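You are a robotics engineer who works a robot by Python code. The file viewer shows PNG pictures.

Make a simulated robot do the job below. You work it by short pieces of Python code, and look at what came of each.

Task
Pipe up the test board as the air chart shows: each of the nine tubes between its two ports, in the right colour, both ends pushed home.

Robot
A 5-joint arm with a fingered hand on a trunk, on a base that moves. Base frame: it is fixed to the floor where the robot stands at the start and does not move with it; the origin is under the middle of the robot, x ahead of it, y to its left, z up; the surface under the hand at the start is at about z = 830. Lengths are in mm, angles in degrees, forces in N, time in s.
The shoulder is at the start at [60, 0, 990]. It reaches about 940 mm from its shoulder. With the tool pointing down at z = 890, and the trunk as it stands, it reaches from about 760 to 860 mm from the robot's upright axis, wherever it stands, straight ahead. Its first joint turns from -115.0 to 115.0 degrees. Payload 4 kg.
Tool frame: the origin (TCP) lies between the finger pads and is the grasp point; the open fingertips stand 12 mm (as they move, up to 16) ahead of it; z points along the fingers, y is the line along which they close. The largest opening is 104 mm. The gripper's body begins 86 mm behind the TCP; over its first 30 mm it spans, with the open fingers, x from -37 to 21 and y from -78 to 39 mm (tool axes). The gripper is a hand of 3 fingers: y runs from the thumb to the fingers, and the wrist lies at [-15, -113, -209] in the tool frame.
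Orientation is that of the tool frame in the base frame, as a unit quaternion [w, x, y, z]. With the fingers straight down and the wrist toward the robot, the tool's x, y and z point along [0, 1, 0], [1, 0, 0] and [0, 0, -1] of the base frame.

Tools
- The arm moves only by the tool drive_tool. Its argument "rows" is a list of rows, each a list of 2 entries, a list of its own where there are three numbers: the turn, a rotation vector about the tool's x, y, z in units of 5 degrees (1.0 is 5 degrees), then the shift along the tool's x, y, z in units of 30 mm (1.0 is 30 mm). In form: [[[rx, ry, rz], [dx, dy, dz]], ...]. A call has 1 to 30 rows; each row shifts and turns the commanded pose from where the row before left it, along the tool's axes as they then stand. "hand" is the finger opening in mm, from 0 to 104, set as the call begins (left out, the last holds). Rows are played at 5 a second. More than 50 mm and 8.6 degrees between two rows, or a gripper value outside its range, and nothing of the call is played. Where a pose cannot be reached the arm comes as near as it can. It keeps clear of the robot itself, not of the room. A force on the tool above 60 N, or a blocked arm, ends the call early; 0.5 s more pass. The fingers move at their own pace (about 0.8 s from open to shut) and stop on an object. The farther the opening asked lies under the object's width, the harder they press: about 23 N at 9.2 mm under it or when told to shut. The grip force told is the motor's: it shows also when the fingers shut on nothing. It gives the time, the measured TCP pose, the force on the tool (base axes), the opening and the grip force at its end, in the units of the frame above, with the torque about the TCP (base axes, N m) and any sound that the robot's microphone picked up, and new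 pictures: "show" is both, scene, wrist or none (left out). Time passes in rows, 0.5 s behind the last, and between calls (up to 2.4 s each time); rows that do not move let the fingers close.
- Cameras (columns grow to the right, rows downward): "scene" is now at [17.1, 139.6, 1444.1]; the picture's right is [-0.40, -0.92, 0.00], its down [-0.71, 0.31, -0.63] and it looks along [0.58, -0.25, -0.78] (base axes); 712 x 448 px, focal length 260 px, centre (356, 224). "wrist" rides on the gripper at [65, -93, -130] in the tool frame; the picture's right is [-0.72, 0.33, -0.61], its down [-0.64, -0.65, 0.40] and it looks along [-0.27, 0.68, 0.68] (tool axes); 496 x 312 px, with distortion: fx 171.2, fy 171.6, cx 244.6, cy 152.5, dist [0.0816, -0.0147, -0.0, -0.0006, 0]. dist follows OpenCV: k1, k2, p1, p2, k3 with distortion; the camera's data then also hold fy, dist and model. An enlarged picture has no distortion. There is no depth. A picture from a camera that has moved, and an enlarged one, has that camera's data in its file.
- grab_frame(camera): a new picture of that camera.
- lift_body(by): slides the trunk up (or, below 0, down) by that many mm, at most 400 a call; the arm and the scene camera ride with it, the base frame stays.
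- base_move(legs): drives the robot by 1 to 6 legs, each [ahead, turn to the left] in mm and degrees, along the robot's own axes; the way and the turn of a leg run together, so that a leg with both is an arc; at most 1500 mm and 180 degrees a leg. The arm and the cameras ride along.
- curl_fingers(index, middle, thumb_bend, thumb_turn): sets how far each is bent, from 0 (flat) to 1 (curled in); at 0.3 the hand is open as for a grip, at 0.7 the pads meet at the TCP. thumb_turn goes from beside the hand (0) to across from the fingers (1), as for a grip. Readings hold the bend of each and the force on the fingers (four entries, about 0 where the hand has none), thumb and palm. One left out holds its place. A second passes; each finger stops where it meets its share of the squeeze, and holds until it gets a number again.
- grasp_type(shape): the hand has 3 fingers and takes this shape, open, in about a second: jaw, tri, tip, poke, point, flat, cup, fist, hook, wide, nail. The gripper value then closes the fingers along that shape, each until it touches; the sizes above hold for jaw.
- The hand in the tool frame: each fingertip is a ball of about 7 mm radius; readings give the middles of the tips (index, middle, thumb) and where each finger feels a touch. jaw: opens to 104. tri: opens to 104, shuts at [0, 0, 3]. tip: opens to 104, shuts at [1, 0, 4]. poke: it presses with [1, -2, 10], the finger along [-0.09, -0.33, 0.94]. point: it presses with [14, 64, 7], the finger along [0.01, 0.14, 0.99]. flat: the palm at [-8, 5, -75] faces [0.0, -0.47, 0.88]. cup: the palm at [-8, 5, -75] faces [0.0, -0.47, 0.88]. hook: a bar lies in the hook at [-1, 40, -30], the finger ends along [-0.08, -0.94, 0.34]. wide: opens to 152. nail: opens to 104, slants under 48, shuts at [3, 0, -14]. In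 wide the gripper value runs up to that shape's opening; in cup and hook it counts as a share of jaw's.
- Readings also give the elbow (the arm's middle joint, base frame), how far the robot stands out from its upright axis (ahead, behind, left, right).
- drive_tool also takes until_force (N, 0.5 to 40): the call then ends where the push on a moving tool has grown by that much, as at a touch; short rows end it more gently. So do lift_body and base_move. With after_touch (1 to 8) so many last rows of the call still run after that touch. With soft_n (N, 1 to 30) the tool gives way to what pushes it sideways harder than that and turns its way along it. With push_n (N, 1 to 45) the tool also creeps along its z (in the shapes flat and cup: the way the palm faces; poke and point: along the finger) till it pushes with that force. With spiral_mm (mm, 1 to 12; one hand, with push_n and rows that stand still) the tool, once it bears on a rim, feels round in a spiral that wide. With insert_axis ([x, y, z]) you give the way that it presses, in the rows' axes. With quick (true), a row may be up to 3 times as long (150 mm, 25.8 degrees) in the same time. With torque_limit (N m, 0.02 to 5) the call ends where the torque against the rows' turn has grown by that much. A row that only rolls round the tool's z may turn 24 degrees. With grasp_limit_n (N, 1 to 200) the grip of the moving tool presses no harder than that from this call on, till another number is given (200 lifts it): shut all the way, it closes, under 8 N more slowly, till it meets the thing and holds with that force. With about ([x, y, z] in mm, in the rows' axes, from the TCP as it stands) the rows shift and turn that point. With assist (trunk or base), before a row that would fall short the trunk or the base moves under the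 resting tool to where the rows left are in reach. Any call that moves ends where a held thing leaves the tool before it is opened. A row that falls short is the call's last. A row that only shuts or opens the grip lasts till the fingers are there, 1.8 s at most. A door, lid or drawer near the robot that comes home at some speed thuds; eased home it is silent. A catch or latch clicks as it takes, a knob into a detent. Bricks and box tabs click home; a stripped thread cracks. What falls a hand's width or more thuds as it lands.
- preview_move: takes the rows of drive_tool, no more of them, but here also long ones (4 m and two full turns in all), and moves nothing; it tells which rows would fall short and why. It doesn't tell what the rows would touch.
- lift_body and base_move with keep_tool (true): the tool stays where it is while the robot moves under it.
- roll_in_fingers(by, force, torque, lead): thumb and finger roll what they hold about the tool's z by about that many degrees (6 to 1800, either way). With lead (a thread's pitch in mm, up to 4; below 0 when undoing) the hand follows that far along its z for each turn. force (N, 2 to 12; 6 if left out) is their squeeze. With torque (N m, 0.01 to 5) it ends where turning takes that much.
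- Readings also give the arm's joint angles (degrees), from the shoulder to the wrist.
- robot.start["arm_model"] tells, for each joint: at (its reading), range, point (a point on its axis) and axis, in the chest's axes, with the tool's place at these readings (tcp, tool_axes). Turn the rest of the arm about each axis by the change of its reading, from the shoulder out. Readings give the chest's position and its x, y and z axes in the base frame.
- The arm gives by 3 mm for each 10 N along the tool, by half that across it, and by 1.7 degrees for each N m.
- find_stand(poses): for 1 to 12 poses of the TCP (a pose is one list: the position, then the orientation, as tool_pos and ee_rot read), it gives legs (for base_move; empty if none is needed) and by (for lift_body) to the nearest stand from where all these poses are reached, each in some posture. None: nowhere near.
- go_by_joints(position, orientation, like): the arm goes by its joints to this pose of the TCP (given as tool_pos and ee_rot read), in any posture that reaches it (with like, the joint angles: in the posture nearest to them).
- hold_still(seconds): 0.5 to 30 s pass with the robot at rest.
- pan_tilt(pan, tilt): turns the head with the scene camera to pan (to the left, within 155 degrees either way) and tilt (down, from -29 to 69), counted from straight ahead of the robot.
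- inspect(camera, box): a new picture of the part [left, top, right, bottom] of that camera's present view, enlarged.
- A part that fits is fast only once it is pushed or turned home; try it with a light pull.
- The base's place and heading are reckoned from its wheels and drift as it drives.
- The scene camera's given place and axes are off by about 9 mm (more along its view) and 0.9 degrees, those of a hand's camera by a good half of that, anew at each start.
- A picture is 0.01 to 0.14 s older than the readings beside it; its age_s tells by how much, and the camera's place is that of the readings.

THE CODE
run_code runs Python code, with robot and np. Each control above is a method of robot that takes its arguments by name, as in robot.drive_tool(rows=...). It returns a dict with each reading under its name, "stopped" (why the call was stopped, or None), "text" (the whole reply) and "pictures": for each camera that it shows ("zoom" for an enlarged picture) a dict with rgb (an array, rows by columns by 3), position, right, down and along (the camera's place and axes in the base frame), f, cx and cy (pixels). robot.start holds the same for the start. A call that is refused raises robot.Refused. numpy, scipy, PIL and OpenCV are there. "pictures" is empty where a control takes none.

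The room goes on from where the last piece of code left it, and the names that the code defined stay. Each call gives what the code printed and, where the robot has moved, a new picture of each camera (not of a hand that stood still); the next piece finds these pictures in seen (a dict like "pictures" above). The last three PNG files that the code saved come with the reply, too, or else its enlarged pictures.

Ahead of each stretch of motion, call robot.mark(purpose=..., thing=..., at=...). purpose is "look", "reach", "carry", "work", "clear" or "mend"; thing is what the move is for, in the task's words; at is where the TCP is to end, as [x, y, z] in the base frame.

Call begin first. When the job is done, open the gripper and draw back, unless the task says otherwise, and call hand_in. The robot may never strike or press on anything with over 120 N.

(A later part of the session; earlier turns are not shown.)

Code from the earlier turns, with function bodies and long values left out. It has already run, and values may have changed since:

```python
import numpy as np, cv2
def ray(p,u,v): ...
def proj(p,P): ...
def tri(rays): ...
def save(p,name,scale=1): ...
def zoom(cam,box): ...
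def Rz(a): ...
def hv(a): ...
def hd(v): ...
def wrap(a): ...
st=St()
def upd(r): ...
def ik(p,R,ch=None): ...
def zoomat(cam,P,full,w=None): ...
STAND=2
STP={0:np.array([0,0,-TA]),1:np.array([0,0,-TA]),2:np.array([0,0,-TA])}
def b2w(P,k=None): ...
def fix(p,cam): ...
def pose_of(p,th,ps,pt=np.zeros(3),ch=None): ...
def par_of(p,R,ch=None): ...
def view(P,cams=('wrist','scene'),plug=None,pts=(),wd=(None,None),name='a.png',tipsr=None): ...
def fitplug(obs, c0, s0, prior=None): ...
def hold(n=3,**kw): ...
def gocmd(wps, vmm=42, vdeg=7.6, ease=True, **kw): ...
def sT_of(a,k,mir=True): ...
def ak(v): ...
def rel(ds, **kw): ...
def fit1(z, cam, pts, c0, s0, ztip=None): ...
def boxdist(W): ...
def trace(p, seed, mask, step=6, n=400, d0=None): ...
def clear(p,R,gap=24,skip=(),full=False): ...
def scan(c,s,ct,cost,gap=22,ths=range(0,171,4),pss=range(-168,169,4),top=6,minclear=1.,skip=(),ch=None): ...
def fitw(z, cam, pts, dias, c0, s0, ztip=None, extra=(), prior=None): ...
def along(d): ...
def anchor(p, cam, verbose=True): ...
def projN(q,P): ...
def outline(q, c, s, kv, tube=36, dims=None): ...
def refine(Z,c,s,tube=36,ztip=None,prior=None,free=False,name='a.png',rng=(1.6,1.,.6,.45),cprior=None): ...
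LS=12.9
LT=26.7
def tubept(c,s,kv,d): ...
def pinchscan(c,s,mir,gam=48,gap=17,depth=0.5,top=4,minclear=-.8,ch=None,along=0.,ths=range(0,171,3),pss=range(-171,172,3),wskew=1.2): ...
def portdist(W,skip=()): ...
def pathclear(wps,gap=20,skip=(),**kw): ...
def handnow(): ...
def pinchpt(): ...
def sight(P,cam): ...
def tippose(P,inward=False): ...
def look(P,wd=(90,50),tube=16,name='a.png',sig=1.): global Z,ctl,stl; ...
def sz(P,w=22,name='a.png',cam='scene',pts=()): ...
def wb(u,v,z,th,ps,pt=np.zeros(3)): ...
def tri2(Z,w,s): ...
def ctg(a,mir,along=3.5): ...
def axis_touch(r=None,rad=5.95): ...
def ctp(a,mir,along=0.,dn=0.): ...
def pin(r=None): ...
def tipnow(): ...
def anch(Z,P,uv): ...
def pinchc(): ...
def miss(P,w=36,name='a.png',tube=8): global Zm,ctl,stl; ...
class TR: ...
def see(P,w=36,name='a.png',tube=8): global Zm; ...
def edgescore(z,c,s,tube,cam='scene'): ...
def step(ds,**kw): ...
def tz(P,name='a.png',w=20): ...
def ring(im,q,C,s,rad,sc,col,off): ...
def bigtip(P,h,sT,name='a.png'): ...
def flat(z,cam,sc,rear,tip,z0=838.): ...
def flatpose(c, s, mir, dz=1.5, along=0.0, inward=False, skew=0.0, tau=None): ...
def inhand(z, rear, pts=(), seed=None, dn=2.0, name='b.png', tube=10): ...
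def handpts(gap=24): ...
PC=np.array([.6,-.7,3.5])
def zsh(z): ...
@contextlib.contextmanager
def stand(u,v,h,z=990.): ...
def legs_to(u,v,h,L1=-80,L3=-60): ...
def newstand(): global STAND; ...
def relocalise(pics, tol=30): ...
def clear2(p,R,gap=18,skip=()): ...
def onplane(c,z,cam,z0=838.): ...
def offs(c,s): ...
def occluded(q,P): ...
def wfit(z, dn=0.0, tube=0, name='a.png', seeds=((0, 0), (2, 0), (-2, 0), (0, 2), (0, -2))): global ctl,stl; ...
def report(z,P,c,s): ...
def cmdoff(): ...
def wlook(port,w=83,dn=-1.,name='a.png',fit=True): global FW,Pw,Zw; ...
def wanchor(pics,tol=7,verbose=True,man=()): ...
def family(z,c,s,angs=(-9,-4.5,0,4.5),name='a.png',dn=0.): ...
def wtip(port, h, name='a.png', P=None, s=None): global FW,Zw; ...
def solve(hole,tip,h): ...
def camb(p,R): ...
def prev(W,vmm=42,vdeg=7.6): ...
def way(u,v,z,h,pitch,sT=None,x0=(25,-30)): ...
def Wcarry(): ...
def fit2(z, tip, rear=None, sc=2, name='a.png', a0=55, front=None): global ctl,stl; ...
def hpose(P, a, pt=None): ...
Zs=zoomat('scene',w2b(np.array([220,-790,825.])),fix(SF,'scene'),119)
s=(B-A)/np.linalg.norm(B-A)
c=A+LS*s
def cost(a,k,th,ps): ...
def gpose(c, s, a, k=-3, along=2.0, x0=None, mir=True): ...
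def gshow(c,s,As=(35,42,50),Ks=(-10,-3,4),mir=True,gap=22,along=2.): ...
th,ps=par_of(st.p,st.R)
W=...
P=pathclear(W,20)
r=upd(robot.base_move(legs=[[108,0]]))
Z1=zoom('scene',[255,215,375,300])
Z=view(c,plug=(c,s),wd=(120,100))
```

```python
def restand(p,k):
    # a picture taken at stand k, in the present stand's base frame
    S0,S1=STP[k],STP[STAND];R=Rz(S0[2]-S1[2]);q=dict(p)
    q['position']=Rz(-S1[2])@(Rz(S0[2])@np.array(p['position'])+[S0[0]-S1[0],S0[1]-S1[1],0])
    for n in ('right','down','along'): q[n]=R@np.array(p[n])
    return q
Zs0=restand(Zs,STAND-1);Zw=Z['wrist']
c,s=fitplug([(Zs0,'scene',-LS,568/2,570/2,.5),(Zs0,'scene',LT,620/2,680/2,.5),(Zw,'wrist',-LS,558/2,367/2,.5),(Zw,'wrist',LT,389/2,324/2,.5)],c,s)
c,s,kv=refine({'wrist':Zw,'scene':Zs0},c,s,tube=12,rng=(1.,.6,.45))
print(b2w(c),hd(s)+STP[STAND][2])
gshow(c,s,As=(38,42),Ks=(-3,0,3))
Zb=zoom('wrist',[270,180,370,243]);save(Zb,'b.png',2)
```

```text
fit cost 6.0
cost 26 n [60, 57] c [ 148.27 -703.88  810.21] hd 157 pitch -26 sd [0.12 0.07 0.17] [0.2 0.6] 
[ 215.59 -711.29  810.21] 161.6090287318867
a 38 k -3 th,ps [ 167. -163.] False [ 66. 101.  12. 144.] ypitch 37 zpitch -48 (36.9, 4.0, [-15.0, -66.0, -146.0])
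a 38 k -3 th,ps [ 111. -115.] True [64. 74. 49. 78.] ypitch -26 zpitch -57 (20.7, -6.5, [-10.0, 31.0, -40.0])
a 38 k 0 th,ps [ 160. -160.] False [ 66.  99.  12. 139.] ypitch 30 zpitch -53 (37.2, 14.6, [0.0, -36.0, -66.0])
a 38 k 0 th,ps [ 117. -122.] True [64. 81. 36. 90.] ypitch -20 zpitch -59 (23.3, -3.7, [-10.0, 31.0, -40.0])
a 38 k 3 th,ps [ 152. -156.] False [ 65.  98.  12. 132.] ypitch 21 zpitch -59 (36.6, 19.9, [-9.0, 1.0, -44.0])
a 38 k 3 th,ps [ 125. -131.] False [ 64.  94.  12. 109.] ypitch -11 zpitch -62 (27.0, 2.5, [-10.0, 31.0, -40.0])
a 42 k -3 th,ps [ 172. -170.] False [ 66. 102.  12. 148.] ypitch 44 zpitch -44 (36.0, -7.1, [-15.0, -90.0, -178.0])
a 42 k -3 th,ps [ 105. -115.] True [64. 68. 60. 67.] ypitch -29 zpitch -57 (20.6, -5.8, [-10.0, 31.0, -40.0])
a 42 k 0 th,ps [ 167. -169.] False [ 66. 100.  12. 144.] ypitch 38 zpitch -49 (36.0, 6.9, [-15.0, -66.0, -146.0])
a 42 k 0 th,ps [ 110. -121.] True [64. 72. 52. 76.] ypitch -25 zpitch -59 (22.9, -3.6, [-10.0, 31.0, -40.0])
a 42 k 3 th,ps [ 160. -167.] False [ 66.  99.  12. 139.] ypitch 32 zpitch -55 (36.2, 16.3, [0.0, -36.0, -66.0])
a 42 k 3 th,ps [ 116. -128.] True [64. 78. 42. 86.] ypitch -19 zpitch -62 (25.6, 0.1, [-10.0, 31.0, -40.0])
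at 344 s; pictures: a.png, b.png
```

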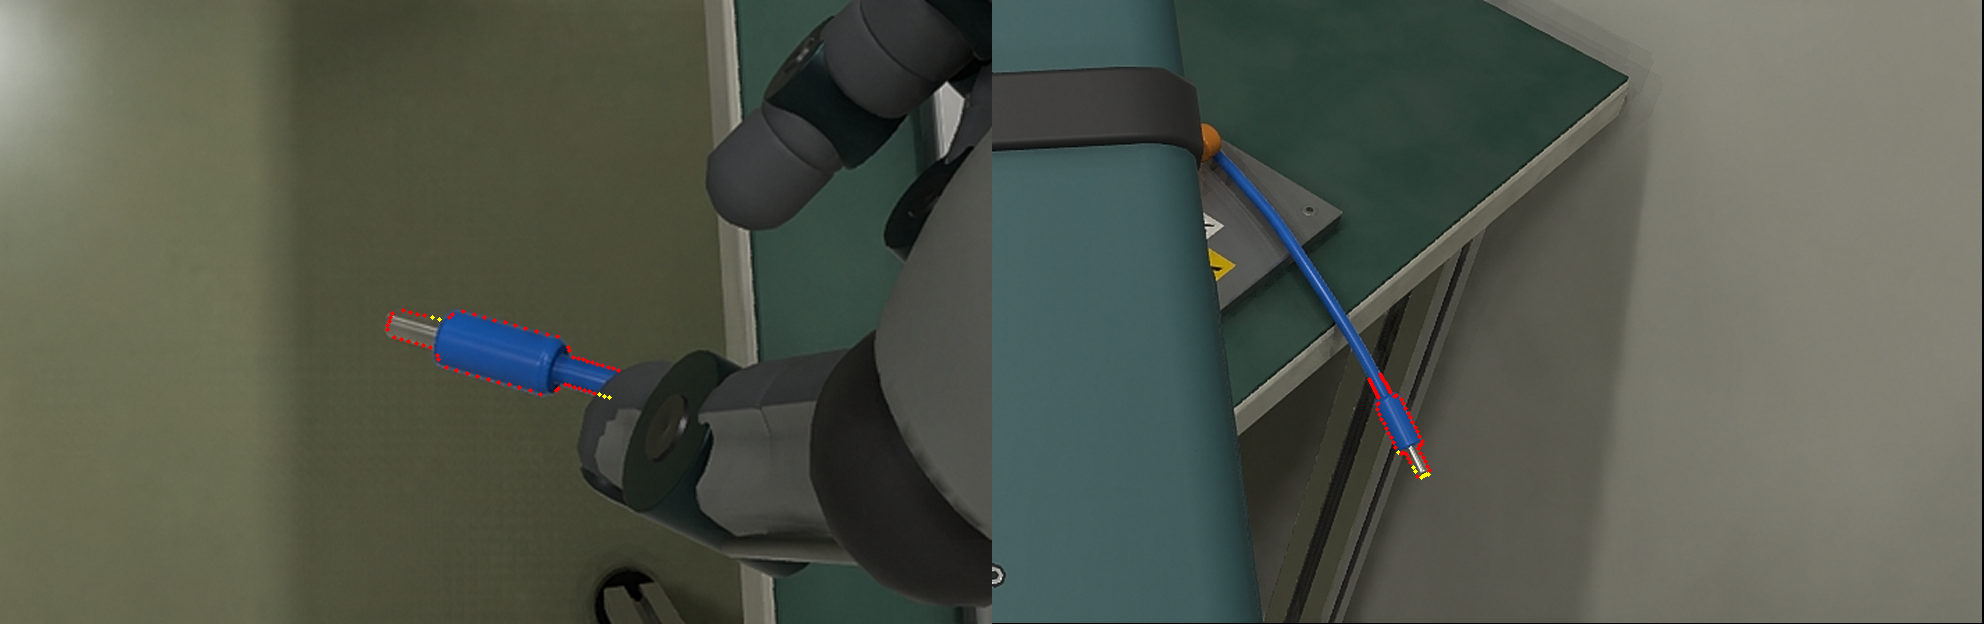

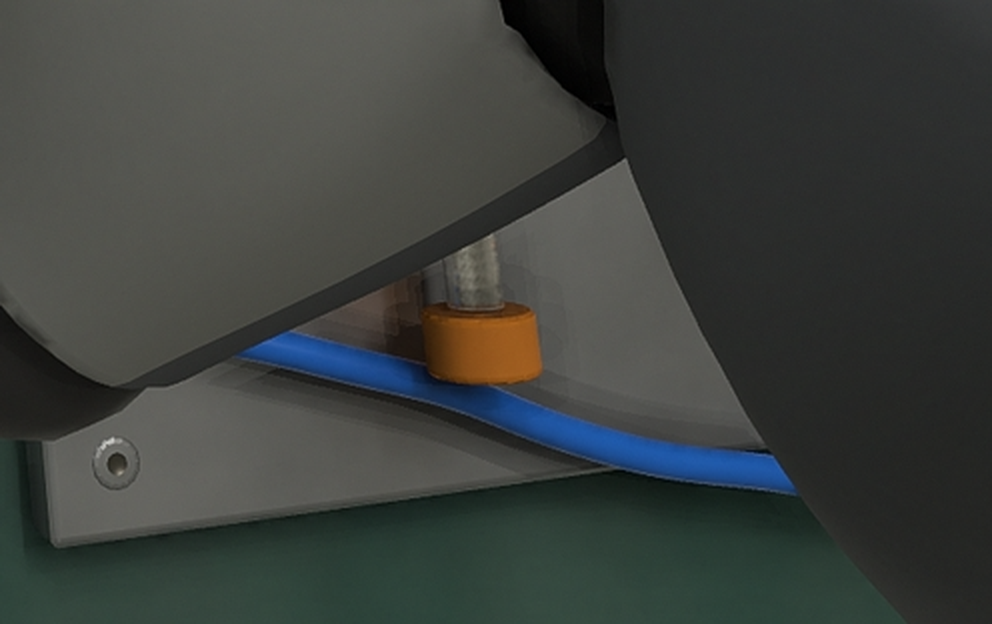

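```python
for a,k in ((42,5),(44,6),(46,6),(46,8),(50,6),(50,9)):
    for p,R,x in gpose(c,s,a,k,1.,x0=(118,-130)):
        qq,_,ok=ik(p,R);print(a,k,x.round(),ok,qq.round(),clear2(p,R,20),clear2(p,R,12))
print(st.cp)
```

```text
42 5 [ 121. -133.] True [  65.   84.    0.   30.    0.   96. -133.] (29.1, 4.6, [-10.0, 31.0, -40.0]) (30.2, 4.6, [-10.0, 31.0, -40.0])
44 6 [ 119. -134.] True [  65.   80.    0.   38.    0.   90. -134.] (29.6, 5.4, [-10.0, 31.0, -40.0]) (30.7, 5.4, [-10.0, 31.0, -40.0])
46 6 [ 114. -133.] True [  65.   75.    0.   48.    0.   82. -133.] (29.0, 4.5, [-10.0, 31.0, -40.0]) (30.2, 4.5, [-10.0, 31.0, -40.0])
46 8 [ 118. -138.] True [  65.   79.    0.   40.    0.   89. -138.] (31.2, 8.2, [-10.0, 31.0, -40.0]) (32.1, 8.2, [-10.0, 31.0, -40.0])
50 6 [ 107. -131.] True [  64.   68.    0.   61.    0.   69. -131.] (28.3, 3.3, [-11.0, 31.0, -48.0]) (29.6, 3.3, [-11.0, 31.0, -48.0])
50 9 [ 112. -138.] True [  65.   71.    0.   54.    0.   77. -138.] (31.1, 7.9, [-10.0, 31.0, -40.0]) (32.0, 7.9, [-10.0, 31.0, -40.0])
[   7.1 -124.8 1139.2]
at 344 s; pictures: none, as the robot has not moved
```

```python
pg,Rg,x=gpose(c,s,44,6,1.,x0=(118,-130))[0];n=Rg[:,2]-(Rg[:,2]@s)*s;n/=np.linalg.norm(n);print(n)
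print([clear(pg-n*d,Rg,22)[0] for d in (0,5,10,15,20,30,40)])
W=[np.r_[pg-n*70+[0,0,5],x[0]-3,x[1]+4],np.r_[pg-n*22,x]]
P=pathclear(W,22)
robot.mark(purpose='reach',thing='blue tube for 4A - JAW OUT',at=pg.round(1).tolist())
r=gocmd(W,vmm=32)
FW=robot.grab_frame(camera='wrist')['pictures']['wrist'];Zw2=zoomat('wrist',c,fix(FW,'wrist'),83)
c2,s2,kv=refine({'wrist':Zw2},c,s,tube=10,rng=(2.5,1.6,1.,.6,.45));print(c2-c,offs(c2,s2))
```

```text
[ 0.24 -0.48 -0.84]
[5.4, 8.8, 12.1, 15.2, 18.6, 26.2, 34.3]
n 5 all ok True qmin [  63.   53.    0.   47.    0.   76. -134.] qmax [  65.   74.    0.   68.    0.   87. -121.]
[89.4, 74.3, 52.1, 30.0, 20.0]
t 345 stop None pos [ 146.2 -692.7  831.4] err [ 0.1   0.37 -0.59] rot err 0.2 F [0.3, 0.6, 0.7] gap 21.0 grip 0.1
cost 8 n [16] c [ 153.1  -695.38  779.85] hd 169 pitch -9 sd [2.02 1.26 6.32] [ 9.8 15.2] 
outward 46.3 along -0.9 toward index 15.6 skew -9 a,k [ 56. -10.]
[  4.84   8.5  -30.35] (np.float64(46.333931590866044), array([ 0.09, -0.34, -0.94]))
at 345 s; pictures: scene, wrist, a.png
```

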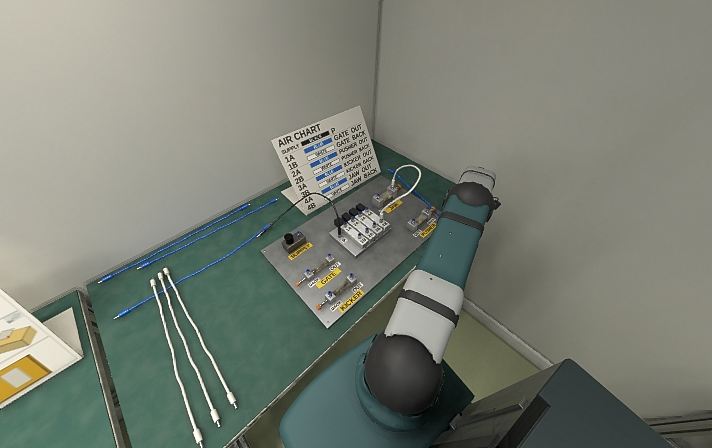

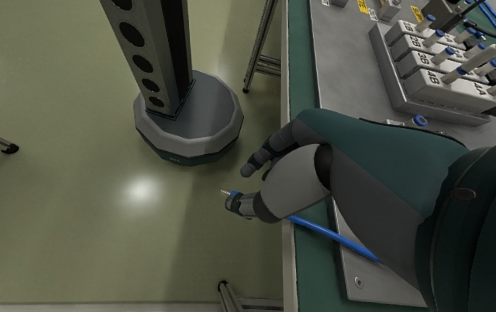

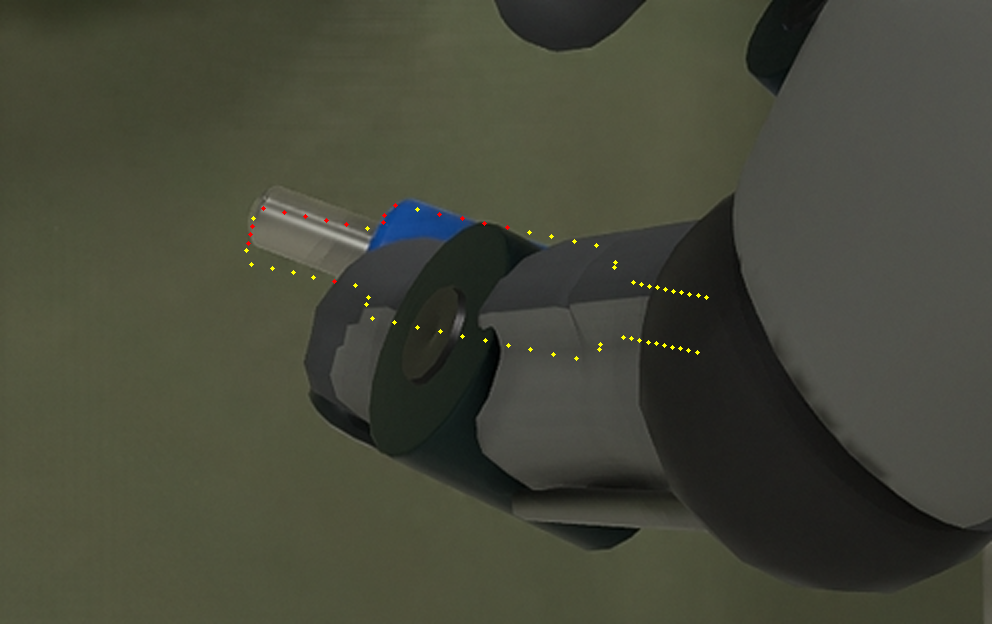

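```python
q2=fix(Zw2,'wrist');print(proj(q2,c+(LT-.5)*s)*2,proj(q2,c+LS*s)*2)
rs=[ray(q2,264/2,215/2),ray(fix(Zw,'wrist'),392/2,324/2),ray(fix(Zs0,'scene'),619/2,677/2)]
for ii in ((0,1),(0,2),(1,2),(0,1,2)):
    T,e=tri([rs[i] for i in ii]);print(ii,T-(c+(LT-.5)*s),np.round(e,1),'ang %.0f'%np.degrees(np.arccos(rs[ii[0]][1]@rs[ii[1]][1])),'dn %.1f'%((T-(c+(LT-.5)*s))@n))
print('ray.n',rs[0][1]@n,rs[1][1]@n,rs[2][1]@n)
```

```text
[261.42 227.51] [382.05 271.44]
(0, 1) [-0.47  0.08  5.7 ] [0.1 0.1] ang 16 dn -5.0
(0, 2) [0.65 0.76 2.67] [0.7 0.7] ang 54 dn -2.5
(1, 2) [0.34 0.38 2.67] [1.1 1.1] ang 42 dn -2.4
(0, 1, 2) [0.19 0.51 2.83] [0.3 1.  1.2] ang 16 dn -2.6
ray.n 0.7462460795655093 0.8500231770161015 0.9741301838706111
at 345 s; pictures: none, as the robot has not moved
```

```python
c=c+np.array([.2,.5,2.9])
d=(c-1*s)-(st.p+st.R@PC);print(d)
r=rel([d*.45,d*.35,d*.2])
FW=robot.grab_frame(camera='wrist')['pictures']['wrist'];Zw3=zoomat('wrist',c,fix(FW,'wrist'),83)
c2,s2,kv=refine({'wrist':Zw3},c,s,tube=8,rng=(1.6,1.,.6,.45));print(c2-c,offs(c2,s2))
```

```text
[  5.35 -10.43 -15.09]
t 346 None pos [ 150.2 -703.1  816.6] F [-0.1, -0.3, -0.5] None fing [0.0, 0.0, 0.1, 0.0, 0.0, 0.1] []
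cost 5 n [50] c [ 149.2  -703.5   811.21] hd 157 pitch -24 sd [0.23 0.28 1.02] [0.8 1.2] 
outward 1.6 along 0.5 toward index 1.3 skew 7 a,k [45.  5.]
[ 0.73 -0.12 -1.89] (np.float64(1.6417854679228756), array([ 0.26, -0.4 , -0.88]))
at 346 s; pictures: scene, wrist, a.png
```

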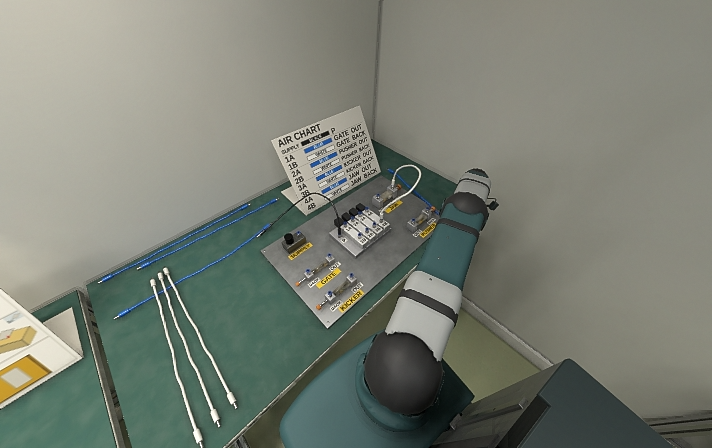

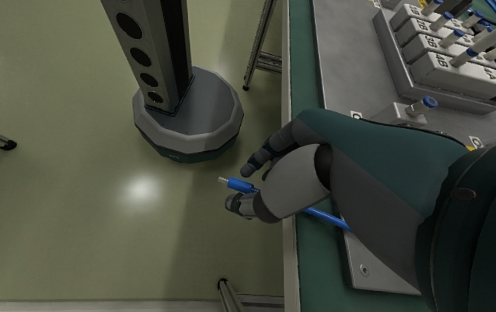

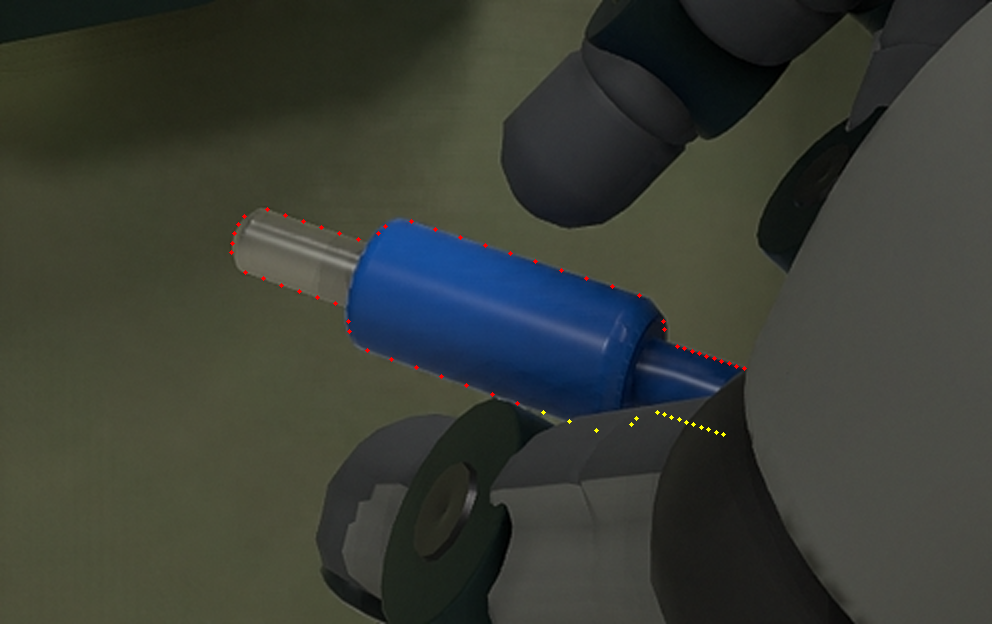

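```python
d=n*1.3-s2*1.0
r=rel([d])
r=hold(1,hand=0,grasp_limit_n=12);b=pin()
ctl=st.R.T@(c2-st.p);stl=st.R.T@s2
FW=robot.grab_frame(camera='wrist')['pictures']['wrist'];Zw=zoomat('wrist',c2,fix(FW,'wrist'),83)
c2,s2=wfit(Zw)
```

```text
t 347 None pos [ 151.8 -703.5  815.6] F [0.0, 0.6, -0.1] None fing [0.0, 0.0, 0.0, 0.1, 0.1, 0.0] []
t 348 None gap 7.8 grip 12.1 [9.7, 0.0, 0.0, 0.0, 9.1, 0.1] [[0.9, 7.7, 4.2], [-9.2, -4.2, -48.9], [0.4, -13.0, 2.5]] [[1.2, 3.5, 4.0], None, [-1.9, -7.2, 4.0]] [0.14, 0.11, -0.18]
t 348.0 F 9.7 9.1 tips [0.9 7.7 4.2] [  0.4 -13.    2.5] dist 20.8 axis pt [-1.14 -2.1   4.51] bias [-1.58 -0.51  1.02]
cost 8 n [33] c [ 148.28 -705.61  813.65] hd 161 pitch -27 sd [0.23 0.23 0.79] [0.9 1.3] 
outward -0.4 along 0.1 toward index -0.2 skew 7 a,k [42.  2.]
at 348 s; pictures: scene, wrist, a.png
```

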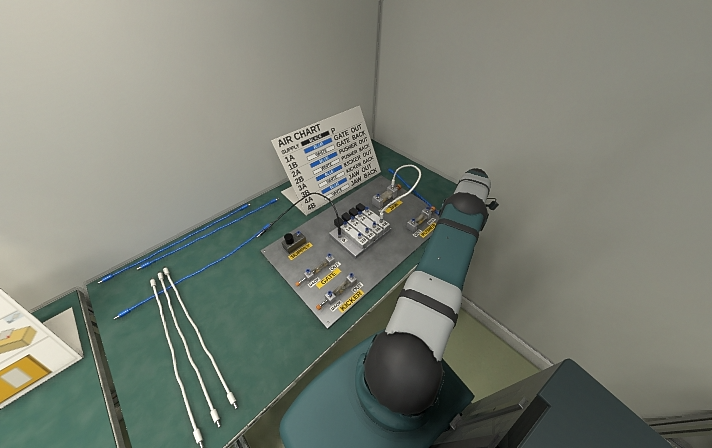

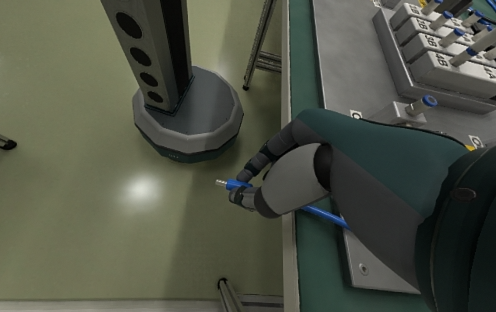

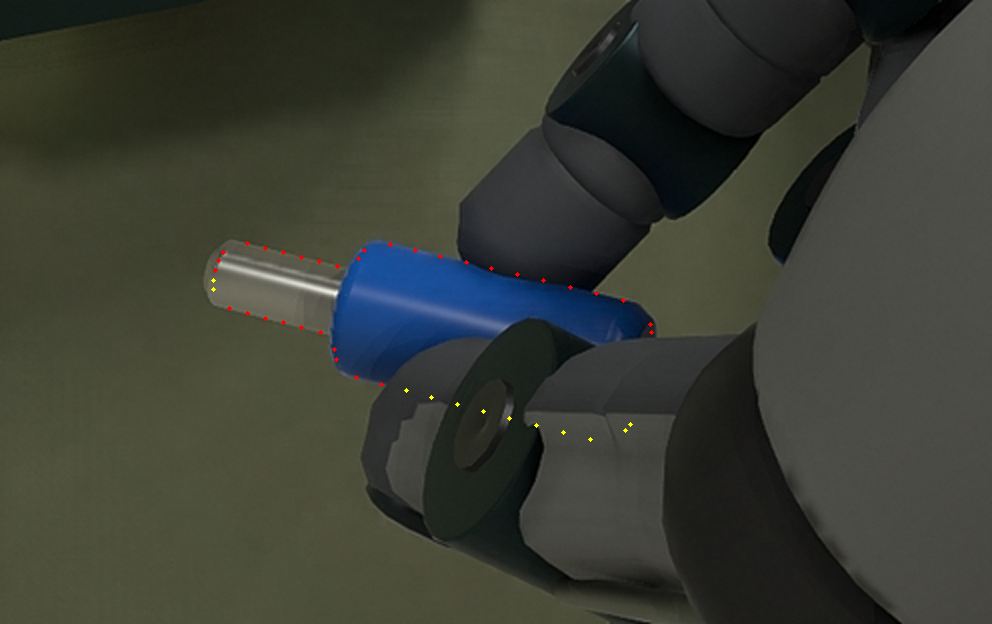

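```python
def dtouch(a=None):
    T=st.r.get('touch');a=np.radians(ak(stl)[0] if a is None else a)
    if not T or T[0] is None or T[2] is None: return None
    m=(np.array(T[0])+np.array(T[2]))/2-[.95,0,3.25];return round(float((-np.cos(a)*np.sign(a)*m[0]+abs(np.sin(a))*m[2])*2.1),1)
print(dtouch())
d=n*2.2-s2*1.0+st.R[:,1]*.8
r=rel([[0,0,0],d*.6,d*.4],hand=16)
FW=robot.grab_frame(camera='wrist')['pictures']['wrist'];Zw3=zoomat('wrist',c2,fix(FW,'wrist'),83)
c3,s3,kv=refine({'wrist':Zw3},c2,s2,tube=8,rng=(2.,1.4,1.,.6,.45),name='b.png');offs(c3,s3)
r=hold(1,hand=0,grasp_limit_n=12);b=pin();print(dtouch())
ctl=st.R.T@(c3-st.p);stl=st.R.T@s3
FW=robot.grab_frame(camera='wrist')['pictures']['wrist'];Zw=zoomat('wrist',c2,fix(FW,'wrist'),83)
c2,s2=wfit(Zw)
```

```text
3.1
t 350 None pos [ 153.9 -704.5  813.2] F [-0.6, 0.0, 0.2] None fing [0.0, 0.0, 0.1, 0.0, 0.0, 0.0] []
cost 6 n [20] c [ 148.08 -704.48  811.48] hd 173 pitch -2 sd [0.87 0.96 3.69] [ 7.1 10.3] 
outward -2.2 along 4.9 toward index -1.5 skew -14 a,k [ 63. -16.]
t 351 None gap 7.4 grip 11.9 [10.9, 0.0, 0.1, 0.1, 10.5, 0.1] [[1.8, 9.4, 4.8], [-8.5, -3.9, -53.1], [-0.2, -12.1, 2.1]] [[1.8, 5.0, 3.1], None, [0.7, -7.0, 0.5]] [-0.14, 0.03, 0.32]
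t 351.1 F 10.9 10.5 tips [1.8 9.4 4.8] [ -0.2 -12.1   2.1] dist 21.8 axis pt [ 1.71 -0.98 -0.  ] bias [ 0.91  0.04 -3.61]
-2.5
cost 4 n [13] c [ 147.08 -704.06  813.09] hd 178 pitch 26 sd [0.28 0.33 0.94] [1.5 1.9] 
outward -0.5 along 4.5 toward index -0.3 skew -21 a,k [ 90. -26.]
at 351 s; pictures: scene, wrist, b.png, a.png
```

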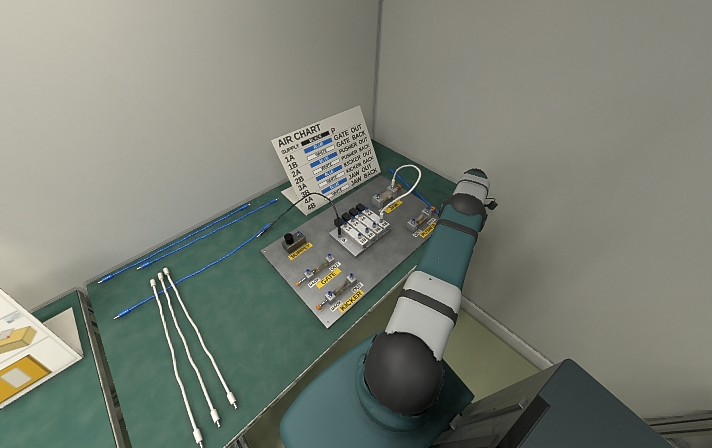

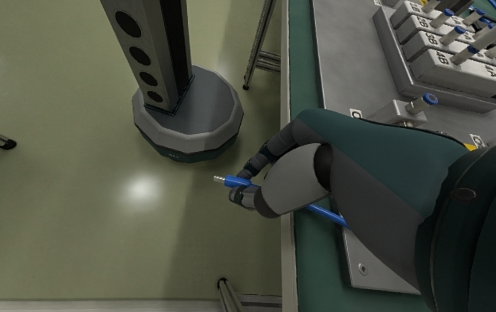

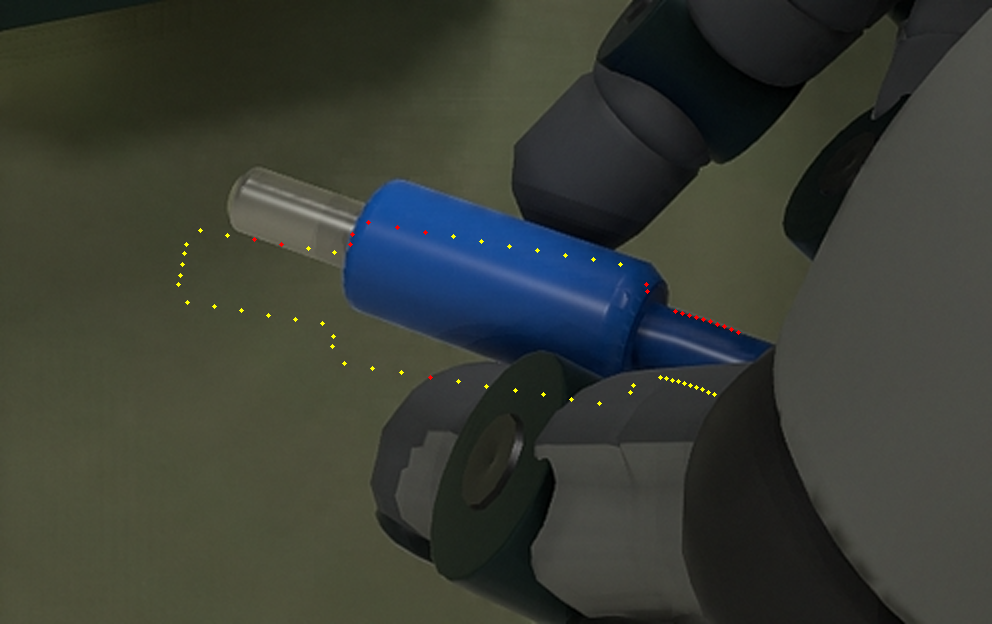

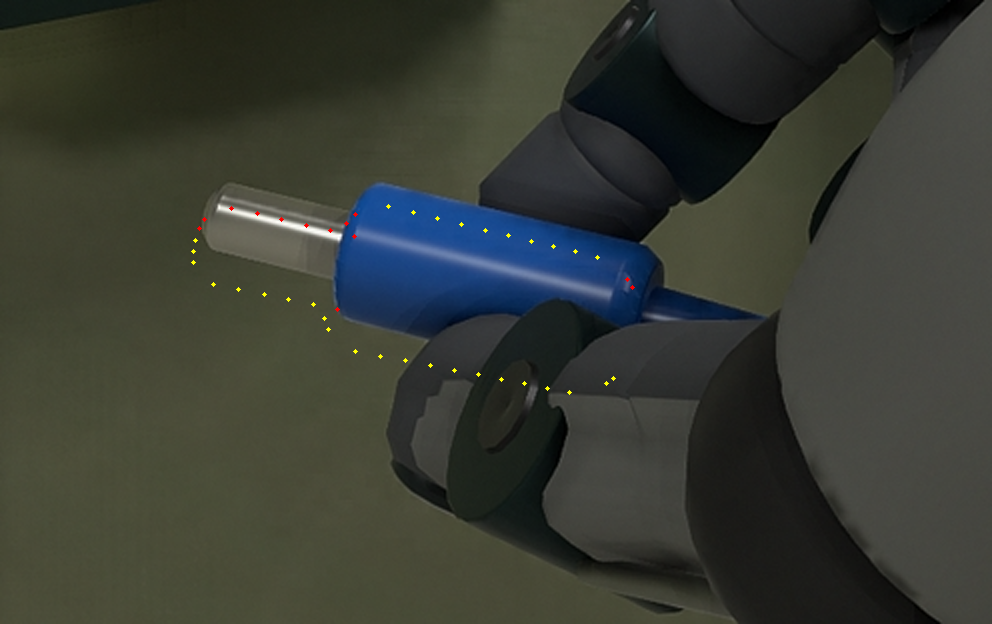

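```python
r=rel([[0,0,0],-n*.8,-n*.7],hand=16)
def tz(name='a.png',w=83):
    # hand camera's close view at a fixed box, with a pixel grid
    global Zw
    Zw=zoom('wrist',[196,160,279,212]);im=cv2.resize(Zw['rgb'],None,fx=2,fy=2,interpolation=cv2.INTER_CUBIC);im=(255*(im/255.)**.75).astype(np.uint8)
    u=proj(fix(Zw,'wrist'),st.p+st.R@np.array([.95,-1.4,3.25]))*2;cv2.drawMarker(im,(int(u[0]),int(u[1])),(255,0,0),cv2.MARKER_CROSS,14,1);save(dict(rgb=im),name,1);return u
print(tz())
```

```text
t 353 None pos [ 153.  -703.8  815.6] F [-0.1, -0.1, 0.3] None fing [0.0, 0.0, 0.0, 0.1, 0.1, 0.1] []
[535.1  312.06]
at 353 s; pictures: scene, wrist, a.png
```

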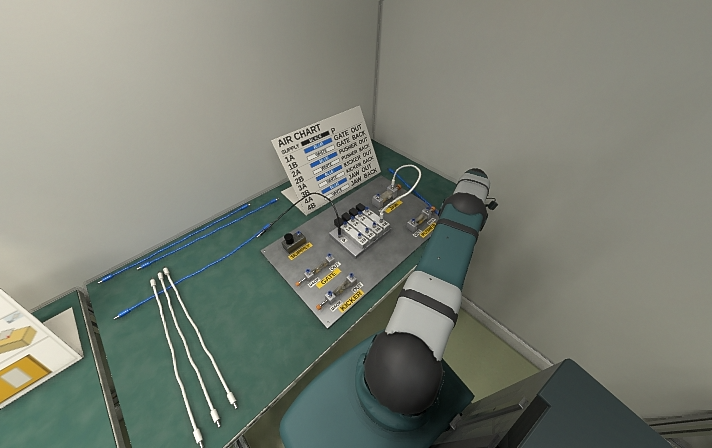

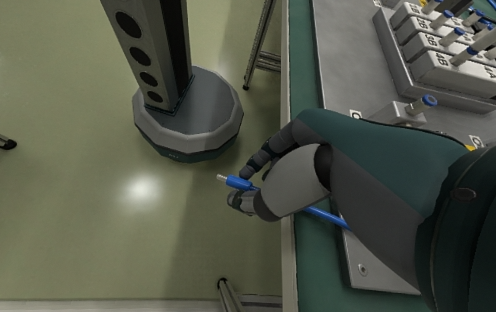

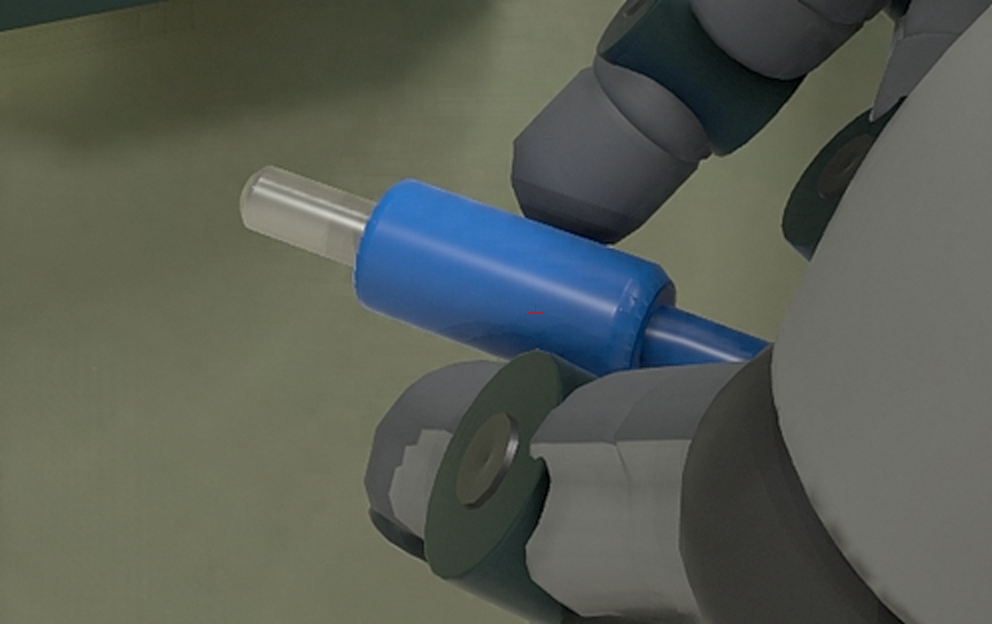

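```python
r=rel([-n*1.2]);tz('b.png')
r=hold(1,hand=0,grasp_limit_n=12);b=pin();print(dtouch(42));tz()
```

```text
t 353 None pos [ 152.7 -703.8  817.3] F [-0.3, 0.2, -0.2] None fing [0.1, 0.1, 0.0, 0.0, 0.0, 0.1] []
t 354 None gap 8.0 grip 11.9 [9.9, 0.1, 0.0, 0.1, 10.0, 0.1] [[1.4, 9.0, 4.3], [-9.0, -3.0, -52.5], [-0.2, -12.0, 2.3]] [[0.9, 5.0, 5.1], None, [-0.3, -6.3, 2.3]] [-0.14, 0.19, -0.1]
t 354.5 F 9.9 10.0 tips [1.4 9.  4.3] [ -0.2 -12.    2.3] dist 21.2 axis pt [-0.08 -0.58  4.24] bias [-0.77  0.15  1.07]
1.6
at 355 s; pictures: scene, wrist, b.png, a.png
```

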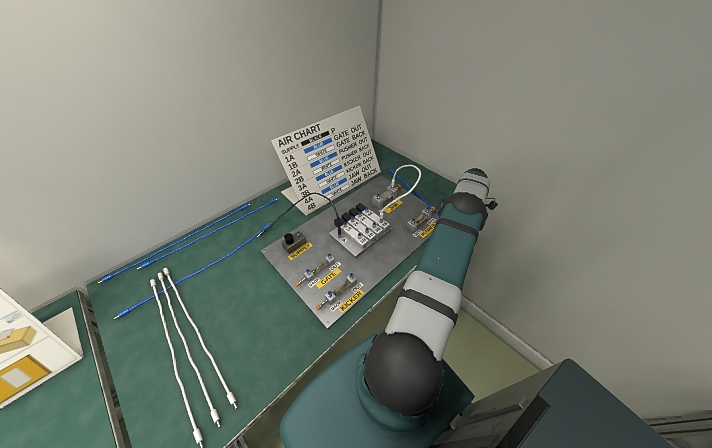

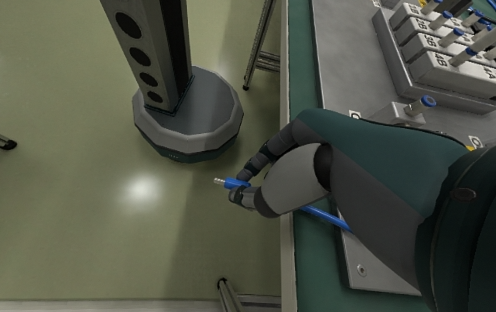

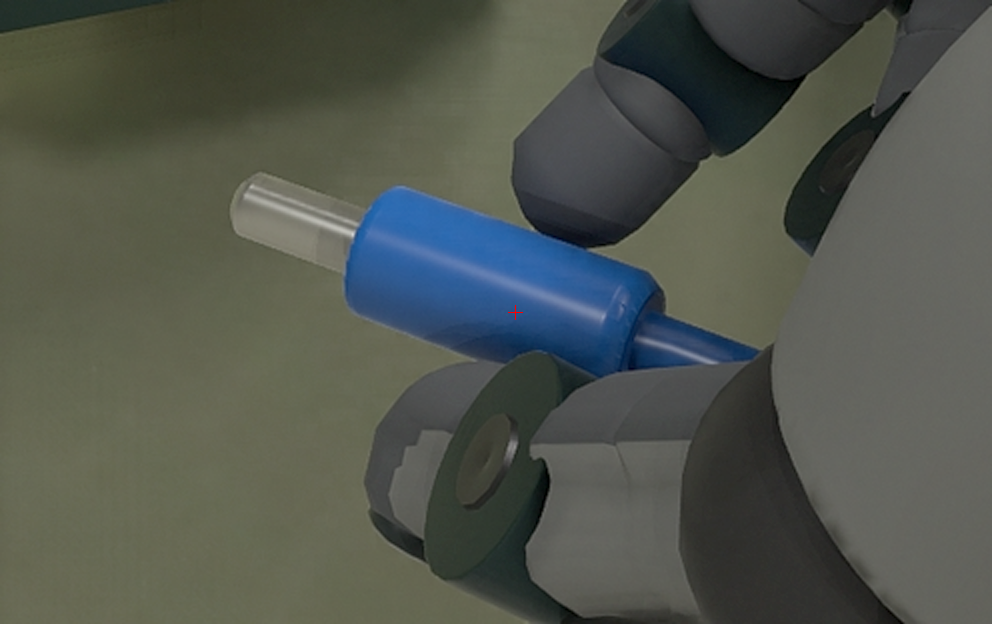

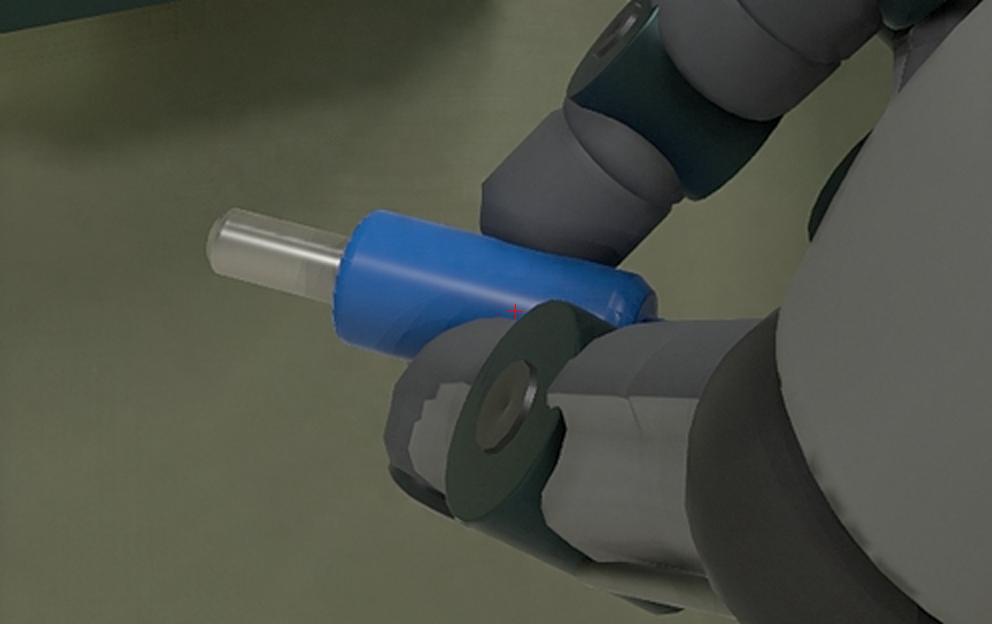

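```python
d=st.R[:,1]*3.2+n*.5
r=rel([[0,0,0],d*.6,d*.4],hand=16);tz('b.png');print(st.r['fingertips'])
r=hold(1,hand=0,grasp_limit_n=12);b=pin();print(dtouch(42));tz()
```

```text
t 356 None pos [ 155.3 -701.4  815.7] F [-0.5, 0.5, 0.5] None fing [0.0, 0.0, 0.0, 0.0, 0.1, 0.0] []
[[0.9, 14.0, 4.1], [-9.4, -3.0, -48.5], [0.5, -16.3, 2.8]]
t 358 None gap 7.3 grip 11.9 [11.1, 0.0, 0.1, 0.0, 11.3, 0.1] [[2.0, 9.1, 4.0], [-8.1, -3.4, -56.8], [0.3, -12.5, 3.2]] [[2.2, 5.9, 4.4], None, [-1.1, -7.0, 2.5]] [0.07, -0.11, 0.02]
t 358.0 F 11.1 11.3 tips [2.  9.1 4. ] [  0.3 -12.5   3.2] dist 21.7 axis pt [ 0.05 -0.63  3.45] bias [-1.01 -0.16  0.01]
0.9
at 358 s; pictures: scene, wrist, b.png, a.png
```

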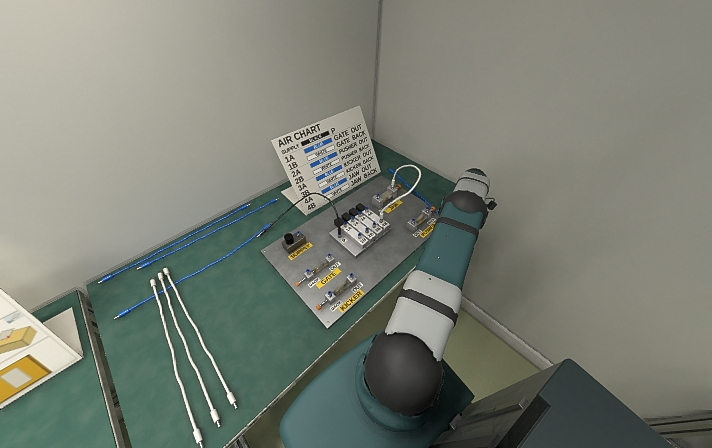

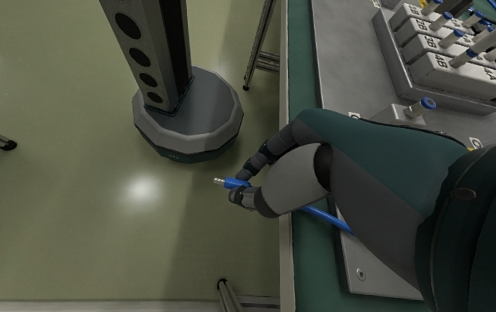

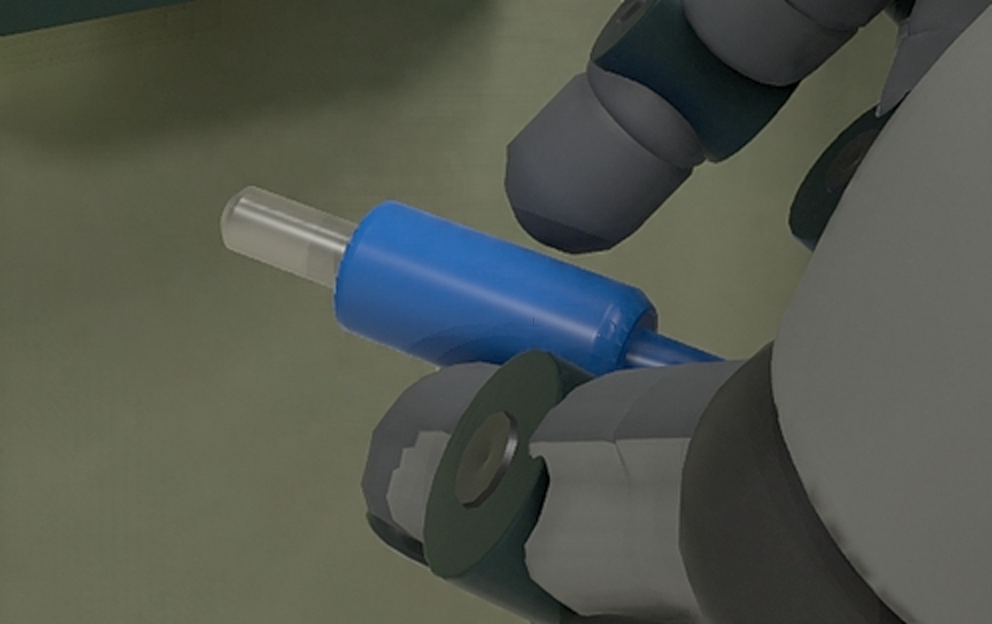

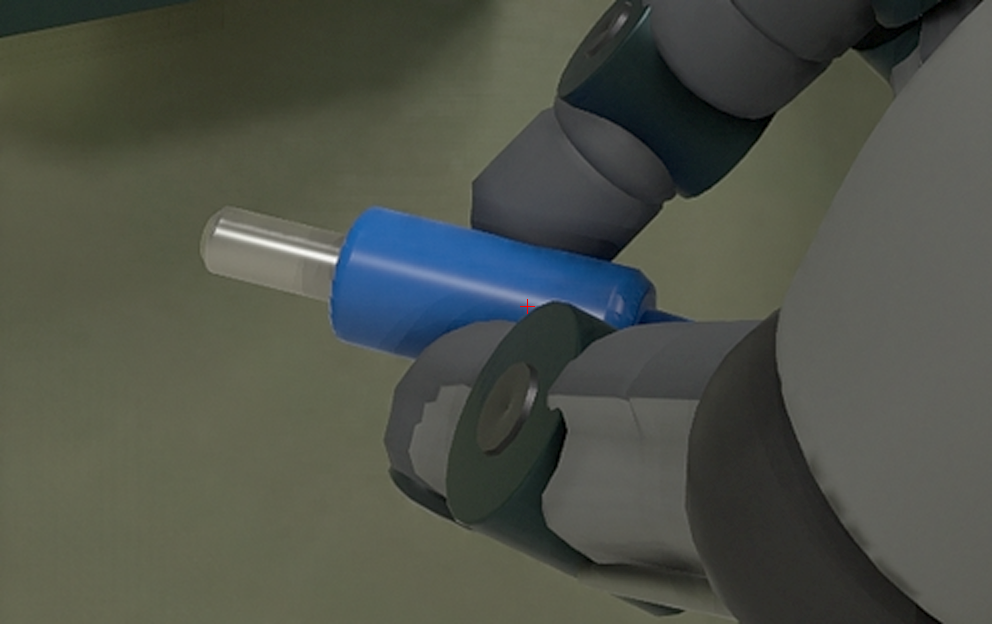

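```python
c2,s2=fit2(Zw,(212,241),(640,335),front=(362,277),a0=42)
b=b2w(st.p);th,ps=par_of(st.p,st.R);print(b,th,ps)
def show(P,step=2):
    for p,R in P[::step]+P[-1:]:
        s_=R@stl;qq,_,ok=ik(p,R);hh=hd(s_)+STP[STAND][2]+180;y=R[:,1];ax=np.cross(s_,[0,0,1.]);ax/=np.linalg.norm(ax)
        print('  ',b2w(p).round(),ok,qq[[0,1,3,5,6]].round(),'tube dir %.0f pitch %.0f  y-share %.2f'%(wrap(hh),np.degrees(np.arcsin(s_[2])),ax@y),clear(p,R,12)[0])
W1=[wb(b[0]-10,b[1]-4,850,th-3,ps+4),wb(205,-740,950,92,-108),wb(210,-745,1090,66,-96)]
P=pathclear(W1,12,vmm=34,vdeg=5.5);show(P)
sv=(st.cp.copy(),st.p.copy(),st.R.copy());dd=hv(st.base[2])*-108;st.cp=st.cp+dd;st.p,st.R=P[-1][0]+dd,P[-1][1];st.cmd=None
def W2f(): return [wb(150,-690,1230,58,-94),wb(220,-590,1288,56,-92),wb(330,-450,1290,55,-91),wb(435,-305,1275,53,-91)]
def W3f(): return [wb(460,-330,1200,50,-86),wb(495,-440,1115,44,-74),wb(535,-560,1030,39,-62)]
P=pathclear(W2f()+W3f(),12,vmm=36,vdeg=5.5);show(P)
st.cp,st.p,st.R=sv
```

```text
fit cost 1.3
cost 4 n [36] c [ 148.8  -700.91  815.4 ] hd 163 pitch -21 sd [0.15 0.18 0.61] [0.7 1.1] 
outward 0.3 along 2.3 toward index -0.2 skew 3 a,k [47. -1.]
[ 220.94 -706.82  818.8 ] 118.53619770958983 -133.762499023179
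n 14 all ok True qmin [  65.   26.    0.   45.    0.   40. -132.] qmax [ 66.  75.   0.  90.   0.  87. -96.]
[18.9, 39.6, 54.2, 64.6, 74.1, 84.5, 97.3, 114.5, 135.1, 154.3, 171.6, 192.2, 209.3, 217.7]
   [ 215. -709.  836.] True [  65.   75.   45.   87. -132.] tube dir -13 pitch -21  y-share 0.95 18.9
   [ 208. -718.  879.] True [  66.   65.   54.   81. -124.] tube dir -18 pitch -21  y-share 0.89 54.2
   [ 206. -729.  907.] True [  66.   59.   61.   73. -117.] tube dir -23 pitch -24  y-share 0.83 74.1
   [ 205. -738.  936.] True [  66.   52.   68.   65. -110.] tube dir -26 pitch -29  y-share 0.75 97.3
   [ 205. -742.  979.] True [  66.   44.   76.   56. -105.] tube dir -28 pitch -35  y-share 0.65 135.1
   [ 207. -744. 1030.] True [  66.   35.   84.   48. -100.] tube dir -28 pitch -42  y-share 0.53 171.6
   [ 209. -745. 1080.] True [ 66.  27.  89.  42. -97.] tube dir -25 pitch -48  y-share 0.40 209.3
   [ 210. -745. 1090.] True [ 66.  26.  90.  40. -96.] tube dir -24 pitch -50  y-share 0.37 217.7
n 31 all ok True qmin [  8.  -9.   0.  89.   0.   1. -96.] qmax [ 66.  36.   0. 111.   0.  52. -62.]
[288.1, 315.7, 335.8, 355.5, 373.0, 384.4, 394.2, 401.4, 395.3, 387.5, 381.1, 375.3, 372.4, 372.5, 372.7, 362.0, 350.0, 339.5, 325.1, 296.7, 272.3, 247.9, 224.8, 205.6, 186.0, 170.3, 158.2, 142.6, 124.6, 115.7, 113.3]
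   [ 106. -729. 1109.] True [ 66.  24.  90.  41. -96.] tube dir -23 pitch -50  y-share 0.35 288.1
   [ 124. -716. 1175.] True [ 64.  18.  89.  44. -95.] tube dir -18 pitch -53  y-share 0.27 335.8
   [ 152. -688. 1232.] True [ 60.  11.  89.  48. -94.] tube dir -12 pitch -55  y-share 0.21 373.0
   [ 185. -642. 1271.] True [ 55.   5.  91.  51. -93.] tube dir -7 pitch -56  y-share 0.19 394.2
   [ 223. -586. 1288.] True [ 49.  -1.  95.  52. -92.] tube dir -1 pitch -57  y-share 0.18 395.3
   [ 266. -531. 1289.] True [ 41.  -5.  99.  51. -91.] tube dir 7 pitch -58  y-share 0.17 381.1
   [ 309. -477. 1290.] True [ 33.  -7. 102.  51. -91.] tube dir 15 pitch -58  y-share 0.17 372.4
   [ 350. -420. 1290.] True [ 24.  -9. 103.  50. -91.] tube dir 24 pitch -58  y-share 0.16 372.7
   [ 387. -361. 1286.] True [ 16.  -9. 104.  49. -91.] tube dir 34 pitch -59  y-share 0.14 350.0
   [ 430. -307. 1277.] True [  8.  -7. 104.  46. -91.] tube dir 43 pitch -59  y-share 0.11 325.1
   [ 455. -322. 1218.] True [  9.  -2. 109.  34. -87.] tube dir 41 pitch -62  y-share 0.08 272.3
   [ 473. -363. 1166.] True [ 12.   5. 111.  22. -82.] tube dir 34 pitch -67  y-share 0.06 224.8
   [ 489. -420. 1129.] True [ 17.  12. 109.  14. -76.] tube dir 24 pitch -72  y-share 0.07 186.0
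   [ 506. -475. 1090.] True [ 21.  21. 104.   7. -70.] tube dir 13 pitch -77  y-share 0.14 158.2
   [ 525. -530. 1051.] True [ 25.  31.  97.   3. -65.] tube dir -5 pitch -81  y-share 0.32 124.6
   [ 535. -560. 1030.] True [ 27.  36.  91.   1. -62.] tube dir -20 pitch -83  y-share 0.51 113.3
   [ 535. -560. 1030.] True [ 27.  36.  91.   1. -62.] tube dir -20 pitch -83  y-share 0.51 113.3
at 358 s; pictures: a.png
```

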